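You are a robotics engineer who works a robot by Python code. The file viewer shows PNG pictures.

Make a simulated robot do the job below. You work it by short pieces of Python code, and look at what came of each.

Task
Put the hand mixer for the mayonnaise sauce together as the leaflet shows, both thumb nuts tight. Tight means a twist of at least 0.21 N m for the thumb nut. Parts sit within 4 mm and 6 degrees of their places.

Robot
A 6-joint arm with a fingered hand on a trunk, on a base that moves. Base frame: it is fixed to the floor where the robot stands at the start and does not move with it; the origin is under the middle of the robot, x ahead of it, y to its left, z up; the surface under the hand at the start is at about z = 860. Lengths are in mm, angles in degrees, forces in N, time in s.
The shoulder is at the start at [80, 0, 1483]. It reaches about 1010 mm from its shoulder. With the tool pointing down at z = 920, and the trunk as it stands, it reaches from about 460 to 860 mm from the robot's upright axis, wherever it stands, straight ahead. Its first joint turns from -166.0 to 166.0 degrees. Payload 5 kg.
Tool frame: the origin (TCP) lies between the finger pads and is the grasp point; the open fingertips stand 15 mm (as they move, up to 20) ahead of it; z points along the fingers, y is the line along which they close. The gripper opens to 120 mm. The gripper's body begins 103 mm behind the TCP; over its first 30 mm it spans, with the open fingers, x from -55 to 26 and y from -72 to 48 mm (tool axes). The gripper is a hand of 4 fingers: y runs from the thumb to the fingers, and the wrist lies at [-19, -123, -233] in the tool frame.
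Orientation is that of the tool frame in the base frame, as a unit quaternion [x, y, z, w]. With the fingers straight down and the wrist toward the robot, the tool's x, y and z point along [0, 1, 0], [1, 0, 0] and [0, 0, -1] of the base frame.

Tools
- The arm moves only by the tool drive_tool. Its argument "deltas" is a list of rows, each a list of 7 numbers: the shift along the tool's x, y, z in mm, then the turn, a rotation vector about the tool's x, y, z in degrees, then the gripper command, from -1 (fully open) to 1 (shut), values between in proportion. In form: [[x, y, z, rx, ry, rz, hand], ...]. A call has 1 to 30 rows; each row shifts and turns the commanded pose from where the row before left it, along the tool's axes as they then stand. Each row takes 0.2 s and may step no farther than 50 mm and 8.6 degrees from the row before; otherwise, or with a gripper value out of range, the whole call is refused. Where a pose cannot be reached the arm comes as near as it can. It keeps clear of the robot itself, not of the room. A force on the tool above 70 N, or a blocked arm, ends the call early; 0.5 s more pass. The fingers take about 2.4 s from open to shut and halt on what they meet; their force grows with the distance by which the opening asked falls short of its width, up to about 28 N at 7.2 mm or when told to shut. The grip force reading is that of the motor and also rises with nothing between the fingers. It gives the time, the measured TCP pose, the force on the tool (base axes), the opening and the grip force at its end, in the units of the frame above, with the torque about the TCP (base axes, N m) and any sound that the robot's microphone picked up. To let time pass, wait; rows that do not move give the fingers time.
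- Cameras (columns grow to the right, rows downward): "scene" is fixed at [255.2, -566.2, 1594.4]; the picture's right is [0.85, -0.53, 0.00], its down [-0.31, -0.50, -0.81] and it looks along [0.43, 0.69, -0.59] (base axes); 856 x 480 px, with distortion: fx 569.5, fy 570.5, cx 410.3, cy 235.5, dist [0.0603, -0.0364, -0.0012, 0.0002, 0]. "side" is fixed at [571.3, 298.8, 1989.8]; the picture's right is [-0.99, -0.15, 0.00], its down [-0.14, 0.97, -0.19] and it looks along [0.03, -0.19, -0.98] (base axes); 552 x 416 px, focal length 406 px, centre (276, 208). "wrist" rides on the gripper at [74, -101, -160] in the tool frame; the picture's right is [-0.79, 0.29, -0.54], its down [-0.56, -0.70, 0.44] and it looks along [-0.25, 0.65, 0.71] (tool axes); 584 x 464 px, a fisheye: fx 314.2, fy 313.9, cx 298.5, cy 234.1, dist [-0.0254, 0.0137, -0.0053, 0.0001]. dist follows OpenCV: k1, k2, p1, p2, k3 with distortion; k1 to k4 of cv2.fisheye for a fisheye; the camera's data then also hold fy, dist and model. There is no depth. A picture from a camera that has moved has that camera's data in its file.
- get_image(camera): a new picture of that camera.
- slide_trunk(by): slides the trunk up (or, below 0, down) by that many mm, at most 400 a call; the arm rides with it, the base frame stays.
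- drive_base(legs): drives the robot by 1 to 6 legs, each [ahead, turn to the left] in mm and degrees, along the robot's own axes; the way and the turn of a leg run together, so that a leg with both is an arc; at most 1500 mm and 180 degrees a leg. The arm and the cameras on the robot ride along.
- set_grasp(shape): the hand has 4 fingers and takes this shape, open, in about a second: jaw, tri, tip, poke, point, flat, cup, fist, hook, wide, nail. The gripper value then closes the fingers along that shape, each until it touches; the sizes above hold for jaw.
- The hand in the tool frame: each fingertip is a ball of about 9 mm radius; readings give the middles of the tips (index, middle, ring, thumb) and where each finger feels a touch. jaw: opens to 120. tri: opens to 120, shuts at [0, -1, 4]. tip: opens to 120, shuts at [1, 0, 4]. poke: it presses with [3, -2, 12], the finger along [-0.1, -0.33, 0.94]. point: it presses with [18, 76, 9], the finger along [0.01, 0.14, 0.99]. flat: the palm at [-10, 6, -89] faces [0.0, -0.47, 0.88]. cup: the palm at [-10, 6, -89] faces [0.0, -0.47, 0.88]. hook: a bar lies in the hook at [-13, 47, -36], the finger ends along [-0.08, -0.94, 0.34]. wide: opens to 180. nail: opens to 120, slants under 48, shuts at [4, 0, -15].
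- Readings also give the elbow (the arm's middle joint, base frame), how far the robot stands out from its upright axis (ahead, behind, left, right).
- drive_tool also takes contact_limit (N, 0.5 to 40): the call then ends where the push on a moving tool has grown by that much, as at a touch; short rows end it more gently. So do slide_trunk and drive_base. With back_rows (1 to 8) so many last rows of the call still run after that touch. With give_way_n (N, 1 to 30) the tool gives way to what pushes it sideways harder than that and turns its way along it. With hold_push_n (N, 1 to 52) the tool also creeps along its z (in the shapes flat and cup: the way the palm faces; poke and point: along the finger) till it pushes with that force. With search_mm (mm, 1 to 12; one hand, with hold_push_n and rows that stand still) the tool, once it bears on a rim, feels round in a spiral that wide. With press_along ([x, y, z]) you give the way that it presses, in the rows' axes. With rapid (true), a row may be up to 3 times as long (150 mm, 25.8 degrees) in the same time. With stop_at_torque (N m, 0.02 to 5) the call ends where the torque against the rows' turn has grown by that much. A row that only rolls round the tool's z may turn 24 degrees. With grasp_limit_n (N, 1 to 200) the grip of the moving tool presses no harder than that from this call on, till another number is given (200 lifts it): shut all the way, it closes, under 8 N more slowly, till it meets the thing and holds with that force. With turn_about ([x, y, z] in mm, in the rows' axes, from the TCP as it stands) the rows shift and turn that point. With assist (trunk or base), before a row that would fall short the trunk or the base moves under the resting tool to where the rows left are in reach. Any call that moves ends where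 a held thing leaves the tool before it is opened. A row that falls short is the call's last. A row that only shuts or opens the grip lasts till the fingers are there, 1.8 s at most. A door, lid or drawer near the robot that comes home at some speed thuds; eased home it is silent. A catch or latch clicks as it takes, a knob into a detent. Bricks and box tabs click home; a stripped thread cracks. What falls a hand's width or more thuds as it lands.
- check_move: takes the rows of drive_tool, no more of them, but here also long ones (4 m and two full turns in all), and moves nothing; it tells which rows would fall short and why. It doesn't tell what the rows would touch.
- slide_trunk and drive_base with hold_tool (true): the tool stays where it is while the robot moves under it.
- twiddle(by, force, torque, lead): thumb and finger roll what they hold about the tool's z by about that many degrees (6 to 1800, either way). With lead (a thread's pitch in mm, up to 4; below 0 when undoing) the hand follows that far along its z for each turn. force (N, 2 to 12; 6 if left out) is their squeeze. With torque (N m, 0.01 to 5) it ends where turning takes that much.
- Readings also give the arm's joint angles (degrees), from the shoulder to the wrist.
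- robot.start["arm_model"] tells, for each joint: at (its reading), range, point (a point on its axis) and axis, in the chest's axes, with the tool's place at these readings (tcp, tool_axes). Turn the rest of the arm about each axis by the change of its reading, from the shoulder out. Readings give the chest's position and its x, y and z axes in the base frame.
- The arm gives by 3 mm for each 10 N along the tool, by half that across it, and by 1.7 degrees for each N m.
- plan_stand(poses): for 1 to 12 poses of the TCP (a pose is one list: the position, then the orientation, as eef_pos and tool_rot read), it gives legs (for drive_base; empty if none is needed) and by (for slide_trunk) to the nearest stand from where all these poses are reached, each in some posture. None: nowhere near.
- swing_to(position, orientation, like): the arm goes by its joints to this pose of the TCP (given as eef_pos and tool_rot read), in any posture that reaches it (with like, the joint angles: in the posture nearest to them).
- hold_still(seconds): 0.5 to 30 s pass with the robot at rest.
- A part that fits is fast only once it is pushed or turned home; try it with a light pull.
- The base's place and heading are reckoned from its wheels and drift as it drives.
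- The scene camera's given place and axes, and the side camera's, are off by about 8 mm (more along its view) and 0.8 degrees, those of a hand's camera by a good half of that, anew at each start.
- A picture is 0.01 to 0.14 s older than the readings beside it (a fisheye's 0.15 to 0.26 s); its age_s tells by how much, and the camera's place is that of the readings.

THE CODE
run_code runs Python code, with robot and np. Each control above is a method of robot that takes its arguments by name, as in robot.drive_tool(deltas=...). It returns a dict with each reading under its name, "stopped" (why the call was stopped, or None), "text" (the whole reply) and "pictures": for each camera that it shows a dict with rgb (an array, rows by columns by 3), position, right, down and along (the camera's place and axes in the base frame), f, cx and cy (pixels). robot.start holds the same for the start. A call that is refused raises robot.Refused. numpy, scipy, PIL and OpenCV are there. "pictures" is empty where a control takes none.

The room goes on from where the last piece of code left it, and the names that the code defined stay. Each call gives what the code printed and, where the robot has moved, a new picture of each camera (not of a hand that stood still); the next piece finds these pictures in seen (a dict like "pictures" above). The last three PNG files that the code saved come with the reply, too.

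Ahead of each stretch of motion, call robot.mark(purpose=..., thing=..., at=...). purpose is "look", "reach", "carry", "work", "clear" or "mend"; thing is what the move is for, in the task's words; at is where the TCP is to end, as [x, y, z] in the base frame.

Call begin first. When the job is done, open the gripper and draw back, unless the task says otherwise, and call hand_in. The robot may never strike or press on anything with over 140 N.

Request:
begin()

```text
The code runs in /workdir/runs/start0.
clock: 0.0
eef_pos: [469.0, 540.5, 1237.5]
tool_rot: [0.707, 0.707, 0.0, 0.0]
contact_force: [-0.4, 0.0, -0.2]
ft_torque: [0.03, -0.01, 0.05]
gripper_width: 119.7
grip_force: 0.0
shape: jaw
fingertips: [[8.2, 67.2, 3.5], [-13.7, 68.9, 5.5], [-36.4, 68.6, 0.9], [-0.1, -68.6, 1.5]]
joint angles: [-63.0, 48.4, 0.0, 90.1, -36.1, -114.6, 40.5]
elbow: [229.4, 294.0, 1241.6]
trunk travel left (down, up): [-762.0, 78.0]
robot x, y, heading: [0.1, 0.4, 0.1]
stands out: [561.0, 296.0, 631.0, 338.0]
chest position: [0.8, 0.6, 1482.9]
chest axes: [[1.0, 0.0, -0.0001], [0.0, 1.0, -0.0002], [0.0001, 0.0002, 1.0]]
at 0 s; pictures: scene, wrist, side
```

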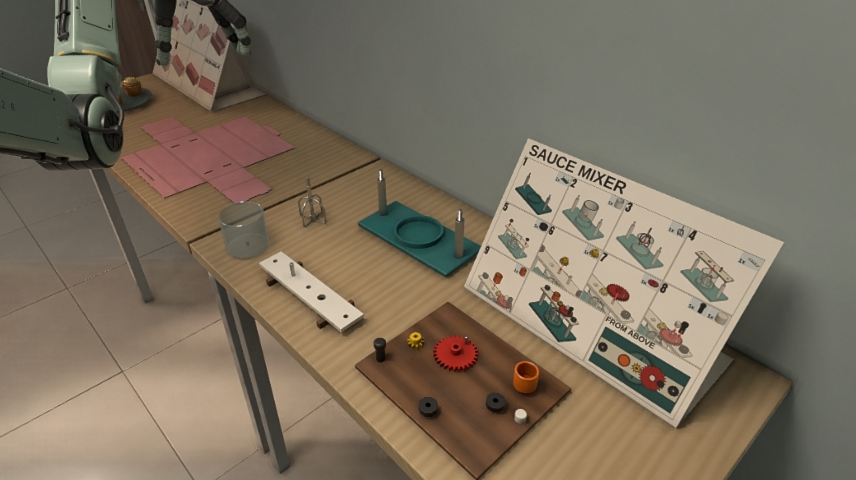

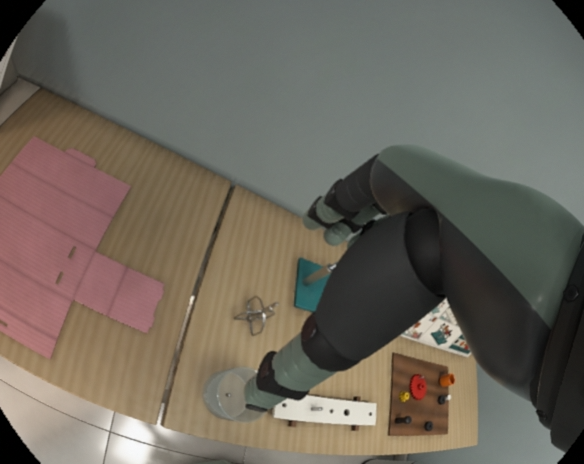

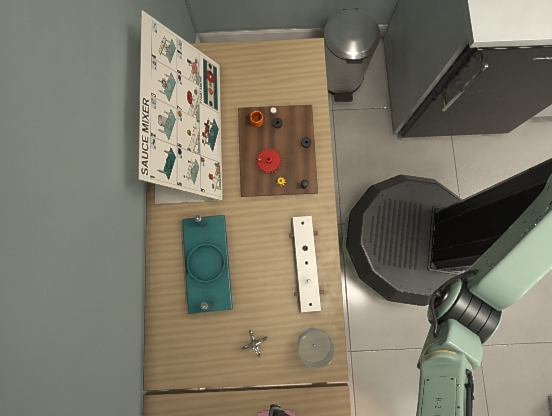

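```python
import cv2, json
from PIL import Image
S=robot.start
print(S.keys())
for k,v in S['pictures'].items():
    print(k,{a:(b if a!='rgb' else b.shape) for a,b in v.items()})
print(S['arm_model'])
def crop(img,box,s,name):
    x0,y0,x1,y1=box
    im=Image.fromarray(img[y0:y1,x0:x1]).resize((int((x1-x0)*s),int((y1-y0)*s)),Image.LANCZOS); im.save(name)
P=S['pictures']
crop(P['scene']['rgb'],(455,130,795,440),4,'a.png')
crop(P['scene']['rgb'],(200,150,500,350),5,'b.png')
crop(P['scene']['rgb'],(340,290,590,480),5,'c.png')
```

```text
dict_keys(['stopped', 'text', 'clock', 'eef_pos', 'tool_rot', 'contact_force', 'ft_torque', 'gripper_width', 'grip_force', 'shape', 'fingertips', 'joint angles', 'elbow', 'trunk travel left (down, up)', 'robot x, y, heading', 'stands out', 'chest position', 'chest axes', 'pictures', 'arm_model'])
scene {'position': array([ 255.2, -566.2, 1594.4]), 'right': array([ 0.8494, -0.5277,  0.    ]), 'down': array([-0.311 , -0.5007, -0.8078]), 'along': array([ 0.4263,  0.6862, -0.5894]), 'f': 569.5, 'cx': 410.3, 'cy': 235.5, 'fy': 570.5, 'dist': array([ 0.0603, -0.0364, -0.0012,  0.0002,  0.    ]), 'model': 'radial', 'age_s': 0.05, 'rgb': (480, 856, 3)}
wrist {'position': array([ 366.1,  614.7, 1397.7]), 'right': array([ 0.2879, -0.7886,  0.5433]), 'down': array([-0.7001, -0.5604, -0.4425]), 'along': array([ 0.6534, -0.253 , -0.7134]), 'f': 314.2, 'cx': 298.5, 'cy': 234.1, 'fy': 313.9, 'dist': array([-0.0254,  0.0137, -0.0053,  0.0001]), 'model': 'fisheye', 'age_s': 0.209, 'rgb': (464, 584, 3)}
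side {'position': array([ 571.3,  298.8, 1989.8]), 'right': array([-0.9891, -0.1471,  0.    ]), 'down': array([-0.1445,  0.9713, -0.1889]), 'along': array([ 0.0278, -0.1868, -0.982 ]), 'f': 406.4, 'cx': 276.0, 'cy': 208.0, 'age_s': 0.05, 'rgb': (416, 552, 3)}
{'at': [-62.97, 48.43, 0.0, 90.08, -36.14, -114.64, 40.49], 'range': [[-164.0, 164.0], [-66.0, 124.0], [0.0, 0.0], [2.0, 147.0], [-164.0, 164.0], [-115.0, 115.0], [-172.0, 172.0]], 'point': [[79.9, -0.3, 105.1], [79.9, -0.3, 0.1], [121.4, 81.1, -80.9], [230.0, 293.9, -241.0], [275.9, 383.9, -185.2], [345.5, 520.3, -12.0], [387.6, 520.3, -67.9]], 'axis': [[0.0001, 0.0002, -1.0], [0.8908, -0.4545, 0.0], [0.0, 0.0, 0.0], [0.8908, -0.4545, 0.0], [0.301, 0.59, 0.7492], [0.5185, -0.7606, 0.3906], [0.6019, 0.0002, -0.7985]], 'slides': [False, False, False, False, False, False, False], 'tcp': [468.4, 539.8, -245.0], 'tool_axes': [[0.0, 1.0, 0.0002], [1.0, 0.0, 0.0001], [0.0001, 0.0002, -1.0]]}
at 0 s; pictures: a.png, b.png, c.png
```

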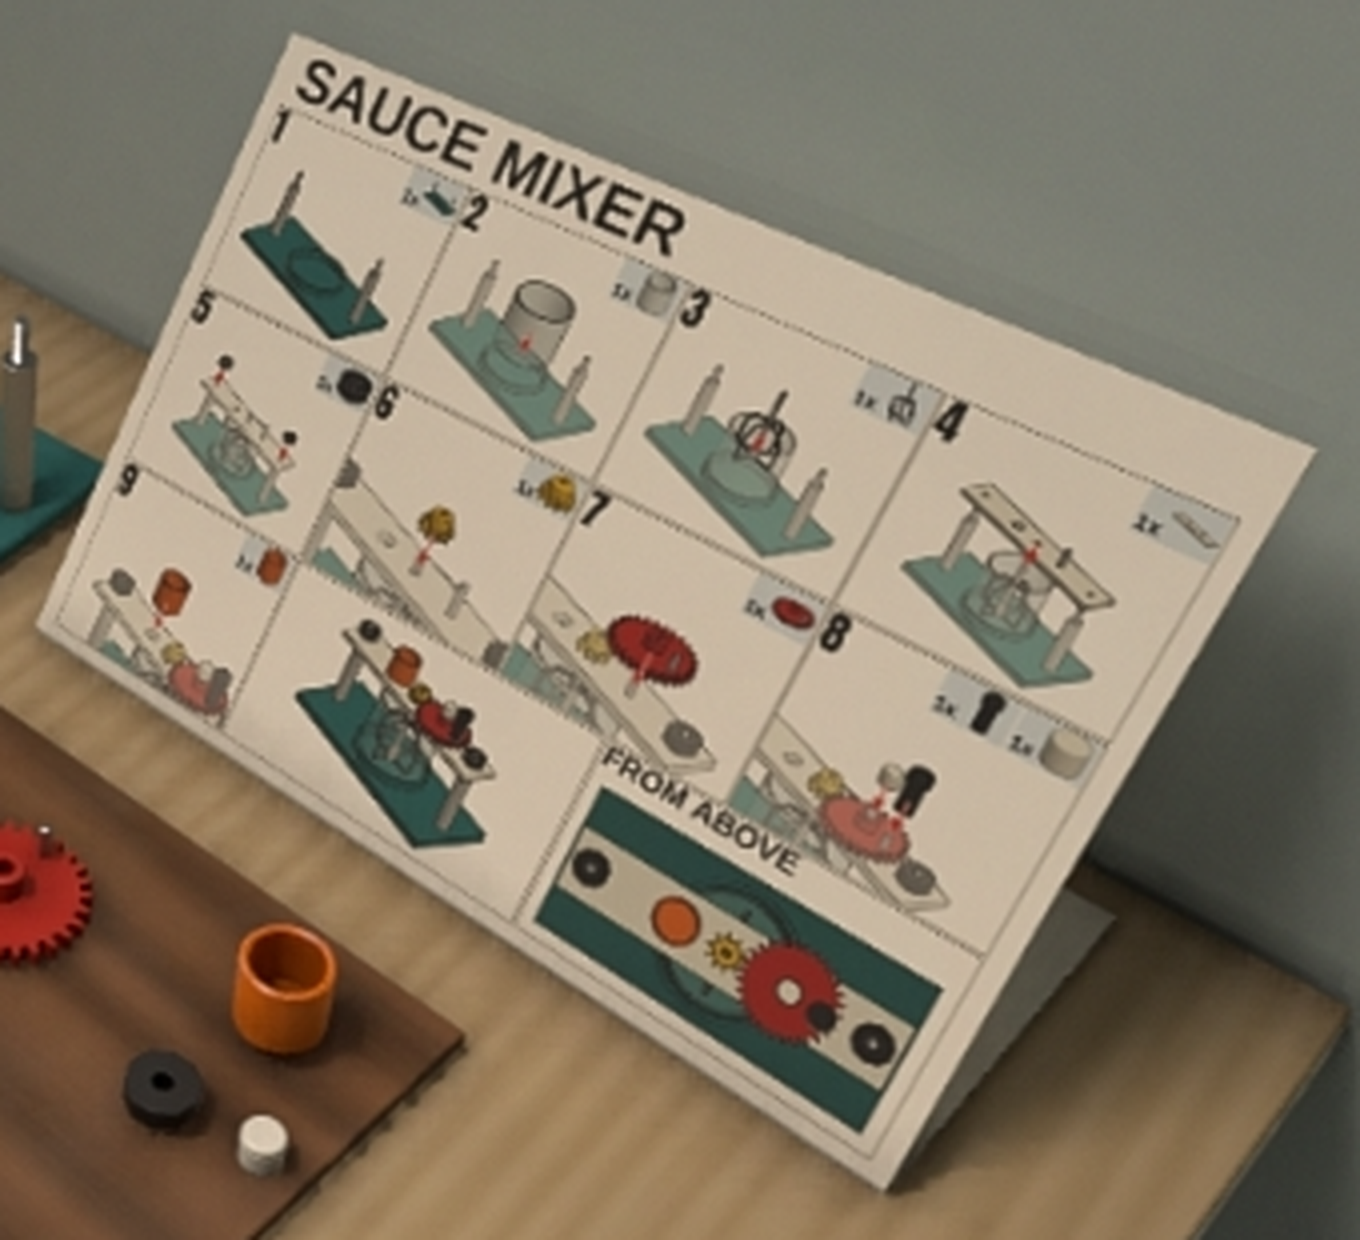

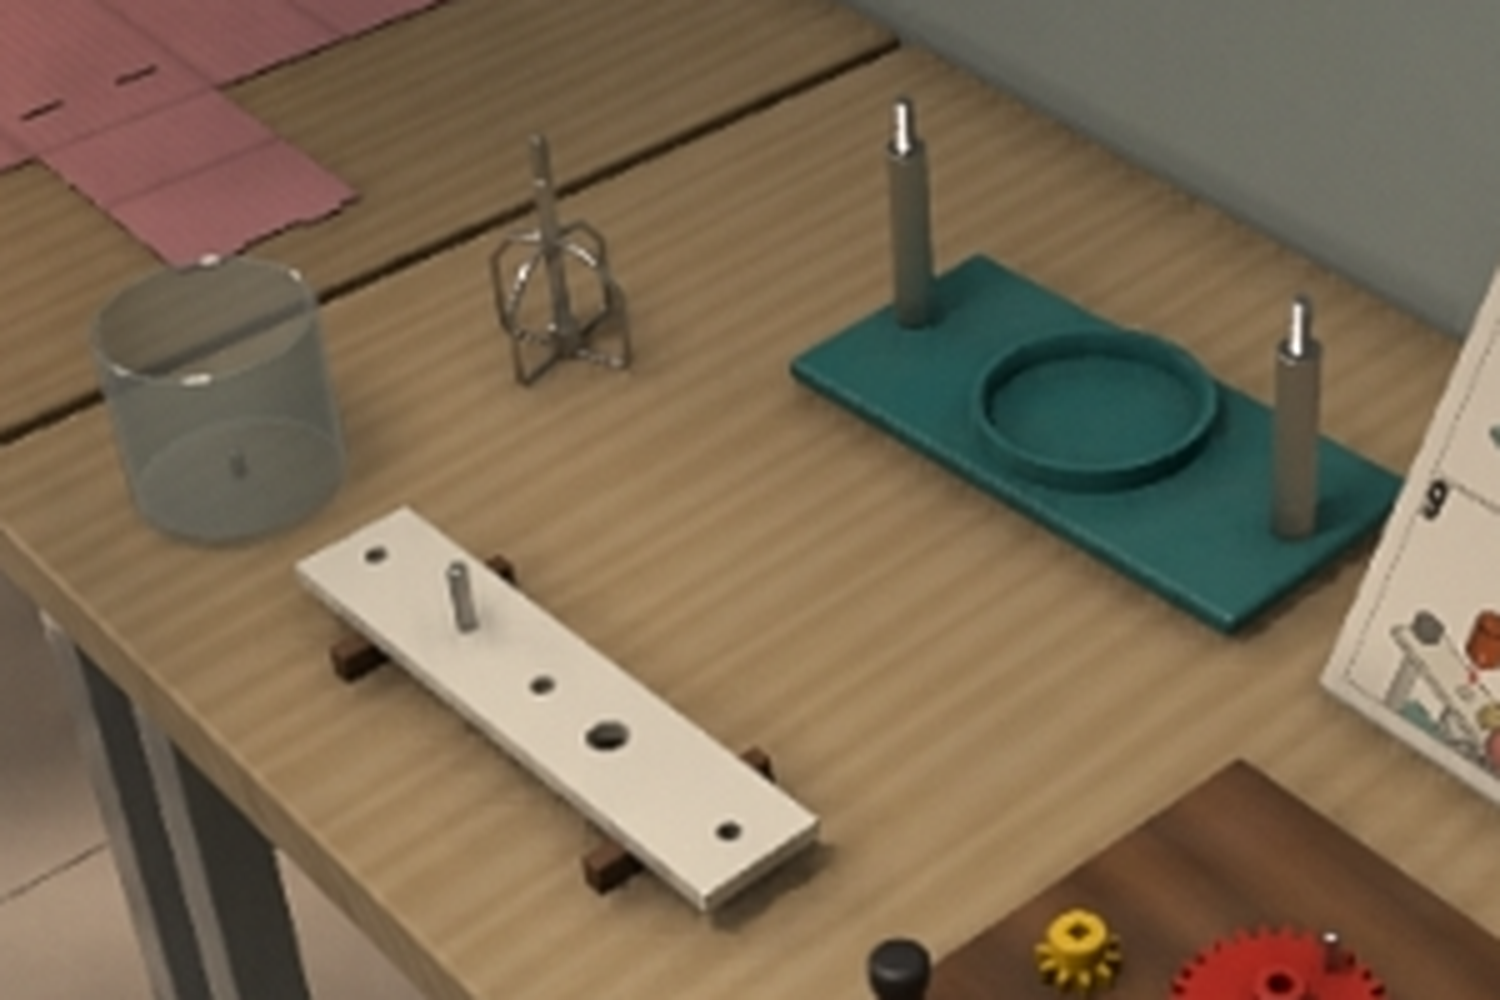

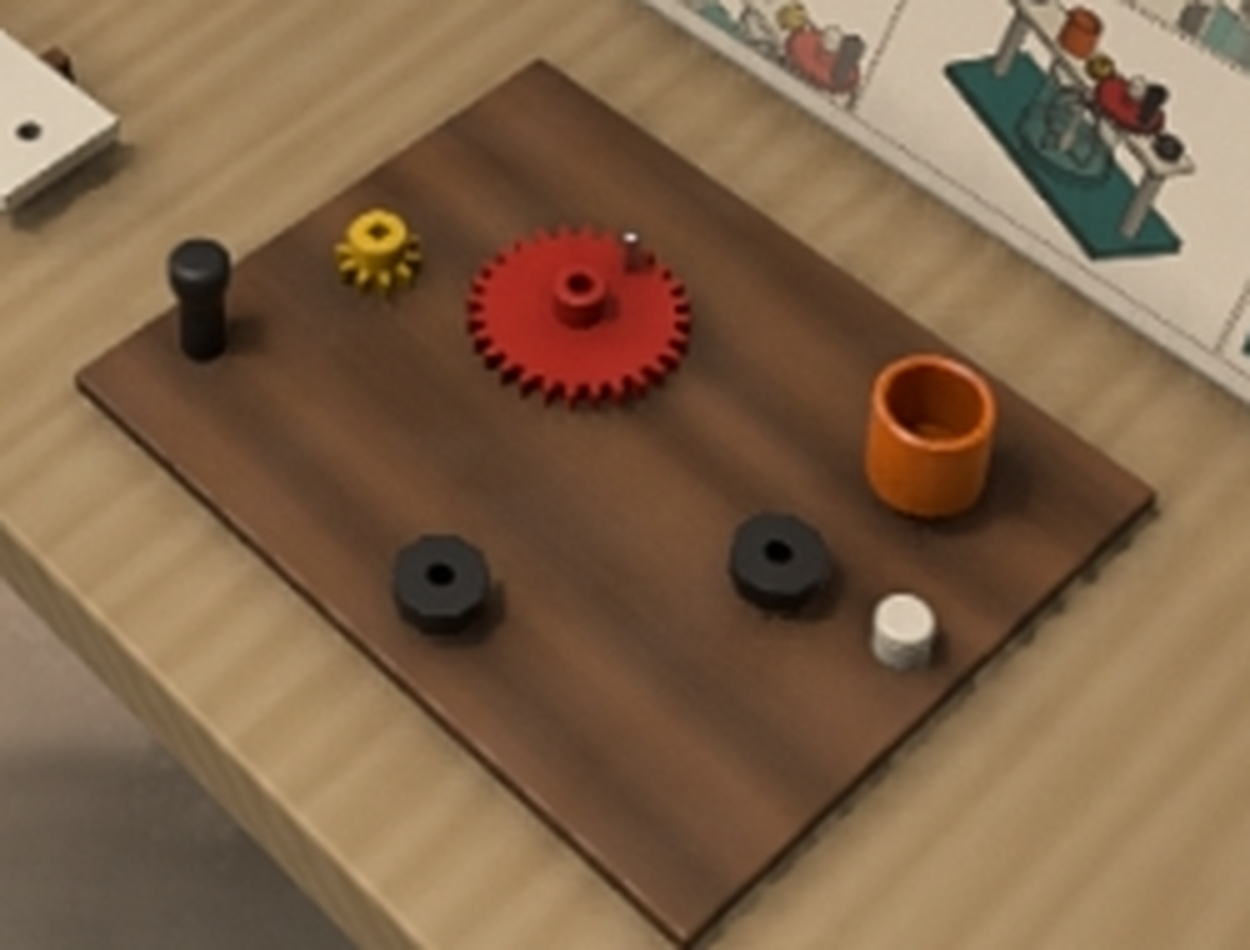

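```python
def avg(cam,n=8):
    ims=[robot.get_image(camera=cam)['pictures'][cam] for _ in range(n)]
    d=dict(ims[0]); d['std']=np.std([i['rgb'].astype(float) for i in ims],0).mean()
    d['rgb']=np.clip(np.mean([i['rgb'].astype(float) for i in ims],0)+.5,0,255).astype(np.uint8); return d
A={c:avg(c) for c in ['scene','side','wrist']}
print([A[c]['std'] for c in A])
src=np.float32([[455+293/4,130+35/4],[455+1317/4,130+450/4],[455+885/4,130+1187/4],[455+38/4,130+625/4]])-0.5
W,H=1600,1200
M=cv2.getPerspectiveTransform(src,np.float32([[0,0],[W,0],[W,H],[0,H]]))
Image.fromarray(cv2.warpPerspective(A['scene']['rgb'],M,(W,H),flags=cv2.INTER_LANCZOS4)).save('a.png')
crop(A['side']['rgb'],(170,195,350,385),7,'b.png')
crop(A['side']['rgb'],(225,95,335,205),10,'c.png')
```

```text
[np.float64(0.7199631065475779), np.float64(0.7337764730941053), np.float64(4.963415137659021)]
at 0 s; pictures: a.png, b.png, c.png
```

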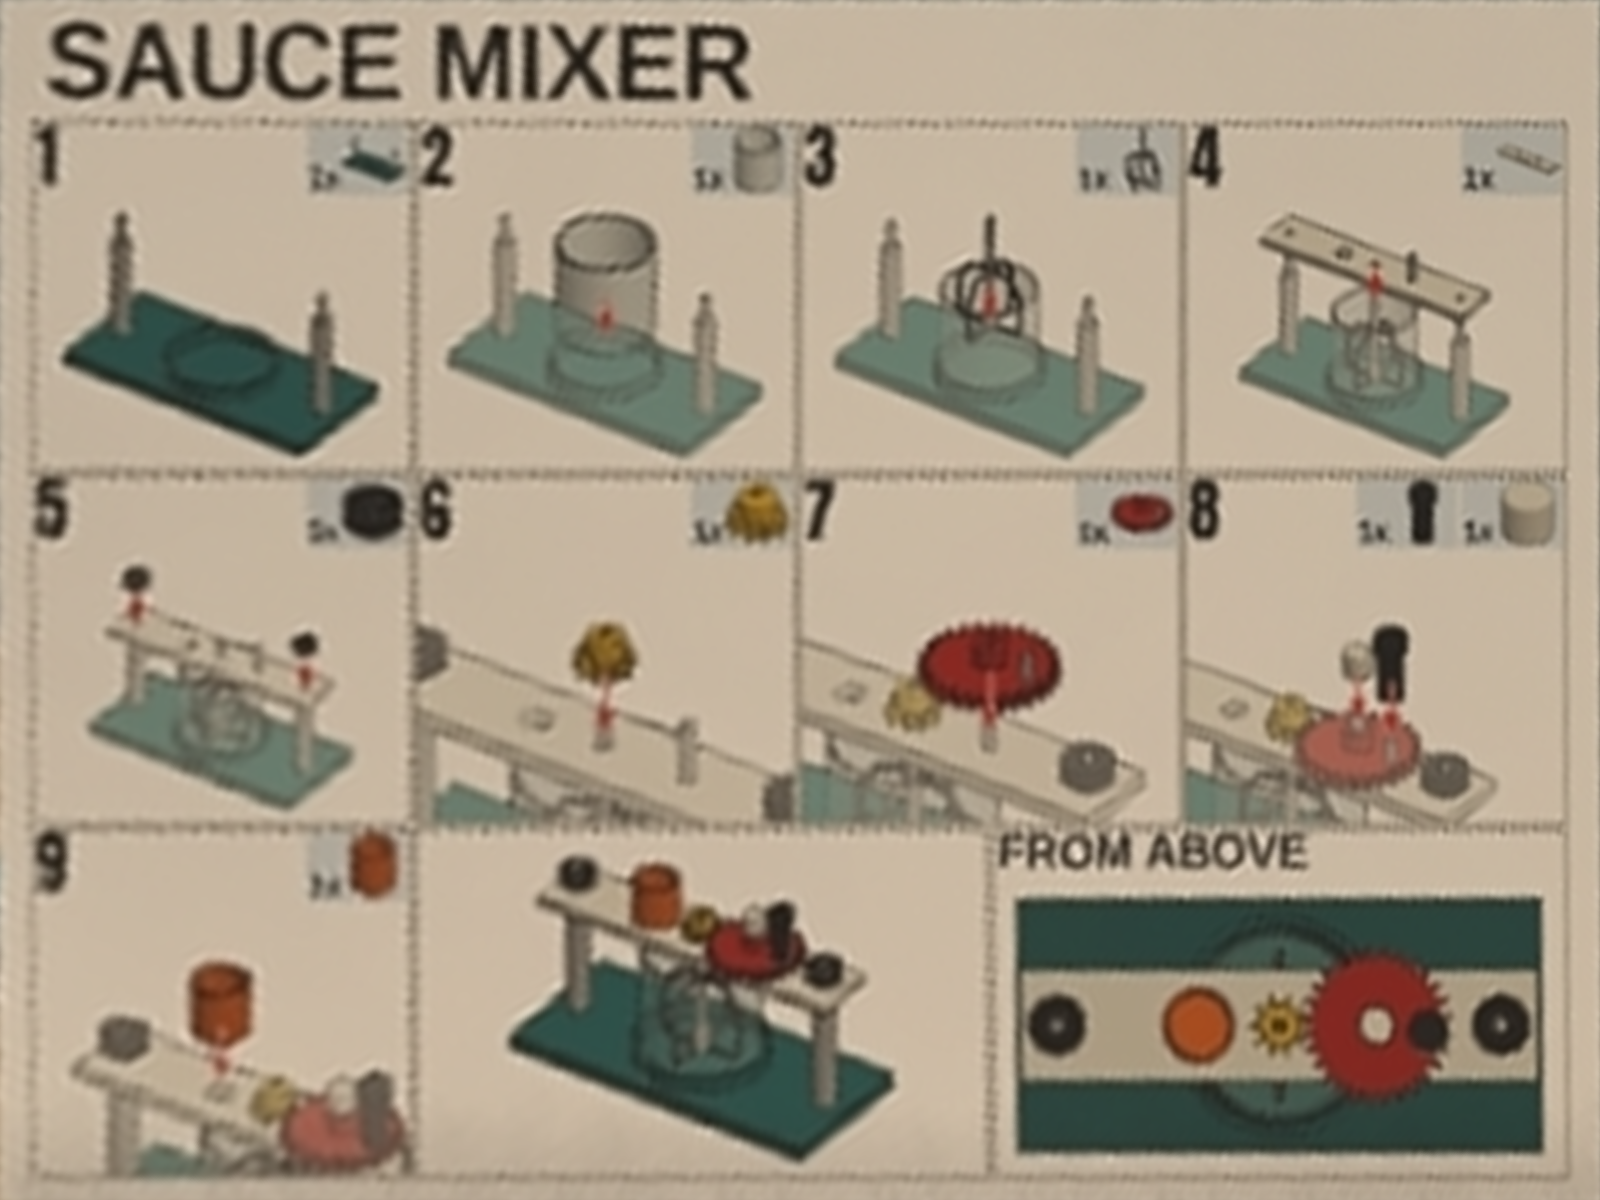

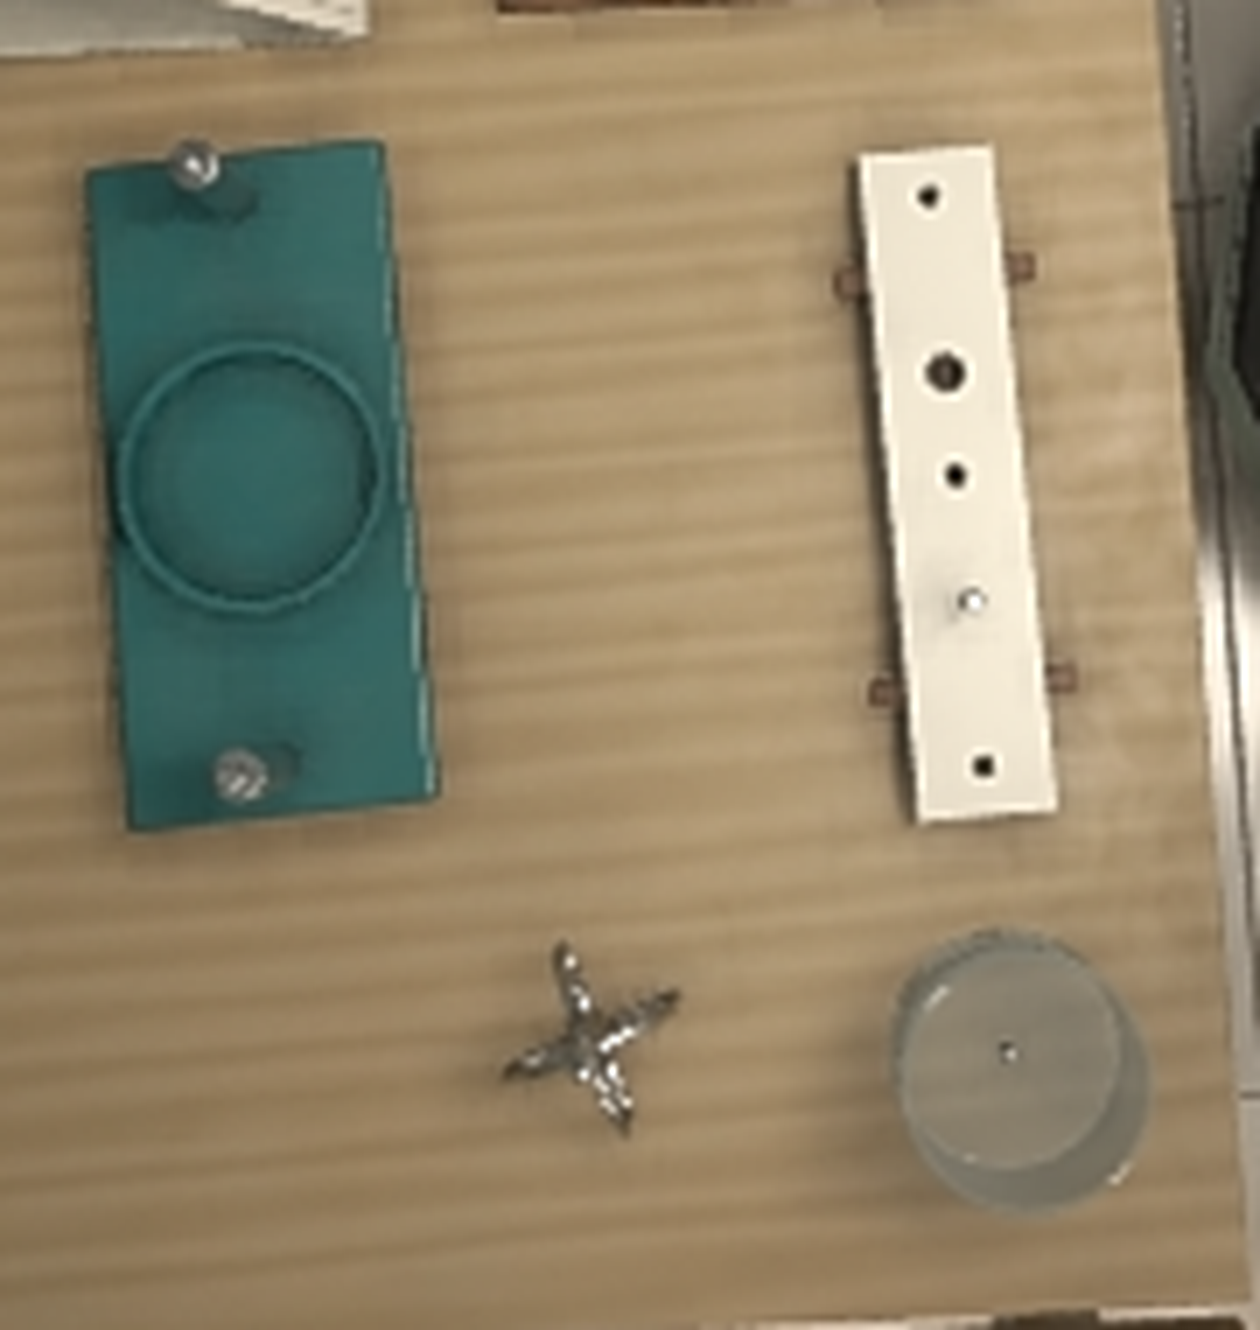

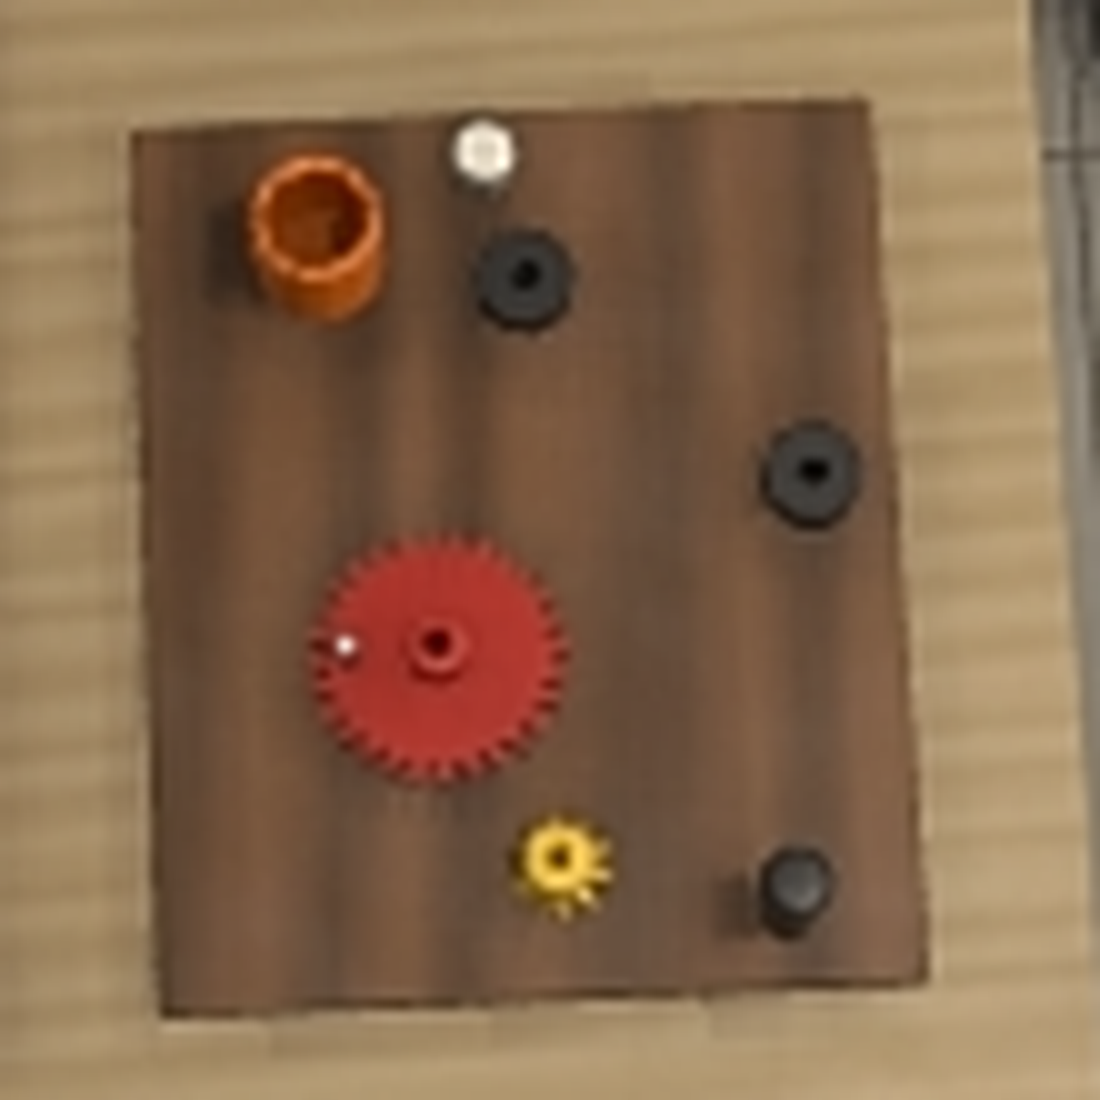

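```python
from scipy.spatial.transform import Rotation as Rot
from scipy.optimize import least_squares
def camR(c):
    R=np.array([c['right'],c['down'],c['along']],float)
    u,s,vt=np.linalg.svd(R); return u@vt
def proj(c,X):
    X=np.atleast_2d(np.array(X,float)); p=(X-c['position'])@camR(c).T
    fy=c.get('fy',c['f']); m=c.get('model')
    if m=='fisheye':
        r=np.hypot(p[:,0],p[:,1])+1e-12; th=np.arctan2(r,p[:,2]); k=c['dist']
        td=th*(1+k[0]*th**2+k[1]*th**4+k[2]*th**6+k[3]*th**8)
        x=p[:,0]/r*td; y=p[:,1]/r*td
    else:
        x=p[:,0]/p[:,2]; y=p[:,1]/p[:,2]
        if m=='radial':
            k1,k2,p1,p2,k3=c['dist']; r2=x*x+y*y; g=1+k1*r2+k2*r2**2+k3*r2**3
            x,y=x*g+2*p1*x*y+p2*(r2+2*x*x), y*g+p1*(r2+2*y*y)+2*p2*x*y
    return np.stack([c['f']*x+c['cx'],fy*y+c['cy']],1)
def ray(c,uv):
    uv=np.atleast_2d(np.array(uv,float)); K=np.array([[c['f'],0,c['cx']],[0,c.get('fy',c['f']),c['cy']],[0,0,1]]); m=c.get('model')
    if m=='fisheye':
        x=(uv[:,0]-K[0,2])/K[0,0]; y=(uv[:,1]-K[1,2])/K[1,1]; td=np.hypot(x,y)+1e-12; th=td.copy(); k=c['dist']
        for _ in range(15): th=td/(1+k[0]*th**2+k[1]*th**4+k[2]*th**6+k[3]*th**8)
        d=np.stack([x/td*np.sin(th),y/td*np.sin(th),np.cos(th)],1)
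    else:
        n=cv2.undistortPoints(uv[:,None,:],K,np.array(c['dist'],float) if m=='radial' else None)[:,0]
        d=np.c_[n,np.ones(len(n))]
    d=d@camR(c); return d/np.linalg.norm(d,axis=1)[:,None]
def onz(c,uv,z):
    d=ray(c,uv); t=(z-c['position'][2])/d[:,2]; return np.squeeze(c['position']+d*t[:,None])
def tri(obs):
    Am=np.zeros((3,3)); b=np.zeros(3)
    for c,uv in obs:
        d=ray(c,uv)[0]; Pm=np.eye(3)-np.outer(d,d); Am+=Pm; b+=Pm@c['position']
    X=np.linalg.solve(Am,b); return X,[np.round(proj(c,X)[0]-uv,1) for c,uv in obs]
def zoom(c,box,s,name=None,pts=None,step=10,gain=1,grid=True):
    img=c['rgb']; x0,y0,x1,y1=[int(v) for v in box]
    x0=max(x0,0);y0=max(y0,0);x1=min(x1,img.shape[1]);y1=min(y1,img.shape[0])
    im=cv2.resize(img[y0:y1,x0:x1],None,fx=s,fy=s,interpolation=cv2.INTER_CUBIC)
    if gain!=1: im=(255*(im/255.)**(1/gain)).astype(np.uint8)
    im=np.ascontiguousarray(im)
    if grid:
      for x in range((x0//step+1)*step,x1,step):
        X=int((x-x0+.5)*s); cv2.line(im,(X,0),(X,8),(255,255,0),1); cv2.putText(im,str(x),(X-12,20),0,.4,(255,255,0),1)
      for y in range((y0//step+1)*step,y1,step):
        Y=int((y-y0+.5)*s); cv2.line(im,(0,Y),(8,Y),(255,255,0),1); cv2.putText(im,str(y),(10,Y+4),0,.4,(255,255,0),1)
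    if pts is not None:
        for u,v in np.atleast_2d(pts):
            cv2.circle(im,(int(((u-x0+.5)*s)*16),int(((v-y0+.5)*s)*16)),20,(0,255,0),-1,cv2.LINE_AA,4)
    if name: Image.fromarray(im).save(name)
    return im
np.set_printoptions(precision=1,suppress=True,linewidth=160)
def px(box0,s,x,y): return np.array([box0[0]+x/s-.5,box0[1]+y/s-.5])
sb=lambda x,y:px((200,150),5,x,y); sc=lambda x,y:px((340,290),5,x,y)
db=lambda x,y:px((170,195),7,x,y); dc=lambda x,y:px((225,95),10,x,y)
C={ 'hL':(sb(375,554),db(984,766)),'hM':(sb(542,684),db(956,475)),'hB':(sb(607,735),db(945,372)),'hR':(sb(728,830),db(928,195)),
 'axle':(sb(457,568),db(972,600)),'postL':(sb(903,102),db(238,779)),'postR':(sb(1302,299),db(193,160)),
 'ring':(sb(1097,400),db(251,477)),'bpin':(sb(237,455),db(1008,1052)),'whisk':(sb(538,138),db(585,1060)),
 'bNL':(sb(792,364),db(436,795)),'bNR':(sb(1230,621),db(381,143)),'bFL':(sb(978,255),db(130,830)),
 'tNL':(sc(77,378),dc(928,980)),'tFL':(sc(540,59),dc(161,1015)),'tFR':(sc(1155,492),dc(131,132)),'tNR':(sc(685,938),dc(867,100)),
 'nutA':(sc(440,573),dc(814,470)),'nutB':(sc(778,551),dc(526,274)),'cap':(sc(904,617),dc(485,151)),'cup':(sc(933,400),dc(314,217)),
 'gear':(sc(578,283),dc(437,643)),'crank':(sc(631,238),dc(345,645)),'pinion':(sc(378,231),dc(560,857)),'knob':(sc(199,256),dc(799,880))}
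for k,(a,b) in C.items():
    X,r=tri([(A['scene'],a),(A['side'],b)]); print(k,X,r)
A['wrist']=avg('wrist',16)
zoom(A['wrist'],(190,240,400,440),6,'a.png')
zoom(A['wrist'],(370,330,490,450),10,'b.png')
zoom(A['scene'],(210,165,340,270),11,'c.png',gain=1.2)
```

```text
hL [484.5 328.  890.6] [array([-4.8,  0.3]), array([-3.1, -1.7])]
hM [509.1 221.7 890. ] [array([-4.9,  0.5]), array([-3. , -1.6])]
hB [518.2 183.1 889.7] [array([-4.8,  0.6]), array([-2.8, -1.6])]
hR [533.8 115.4 889.5] [array([-4.8,  0.7]), array([-2.7, -1.5])]
axle [498.6 268.5 918.1] [array([-4.7,  0.4]), array([-3. , -1.6])]
postL [745.6 364.9 996.7] [array([-5.3,  0.9]), array([-4. , -2.6])]
postR [800.8 155.8 994.6] [array([-6.2,  1.6]), array([-3.9, -2.9])]
ring [777.6 260.7 893.7] [array([-5.1,  1. ]), array([-3.4, -2.3])]
bpin [461.9 429.5 884.3] [array([-4.8,  0.1]), array([-3.3, -1.8])]
whisk [613.4 440.8 983.5] [array([-4.6,  0.3]), array([-3.5, -2.1])]
bNL [688.6 368.4 882.1] [array([-4.8,  0.7]), array([-3.4, -2.1])]
bNR [752.  123.5 881.3] [array([-5.3,  1.2]), array([-3.1, -2.2])]
bFL [800.4 397.6 884.3] [array([-4.5,  0.8]), array([-3.4, -2.2])]
tNL [502.6  21.2 871.1] [array([-5.6,  0.9]), array([-2.8, -1.6])]
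tFL [715.3  62.6 874.9] [array([-5.3,  1.1]), array([-2.9, -2.1])]
tFR [ 766.5 -199.3  873.6] [array([-5.8,  1.4]), array([-2.3, -2.2])]
tNR [ 553.4 -240.4  872.1] [array([-6. ,  1.2]), array([-2.3, -1.7])]
nutA [ 554.2 -117.7  889.3] [array([-5.6,  1.1]), array([-2.5, -1.7])]
nutB [ 644.  -164.8  889.9] [array([-5.7,  1.2]), array([-2.4, -1.9])]
cap [ 661.4 -201.4  888.3] [array([-5.9,  1.3]), array([-2.3, -2. ])]
cup [ 703.5 -161.6  917.4] [array([-5.5,  1.3]), array([-2.3, -2. ])]
gear [652.5 -49.8 894.9] [array([-5.2,  1.1]), array([-2.5, -1.8])]
crank [677.6 -44.7 897.4] [array([-5.1,  1.1]), array([-2.5, -1.9])]
pinion [609.8   6.3 893.1] [array([-5.3,  1. ]), array([-2.7, -1.8])]
knob [543.7   9.4 915.5] [array([-5.5,  0.9]), array([-2.8, -1.7])]
at 0 s; pictures: a.png, b.png, c.png
```

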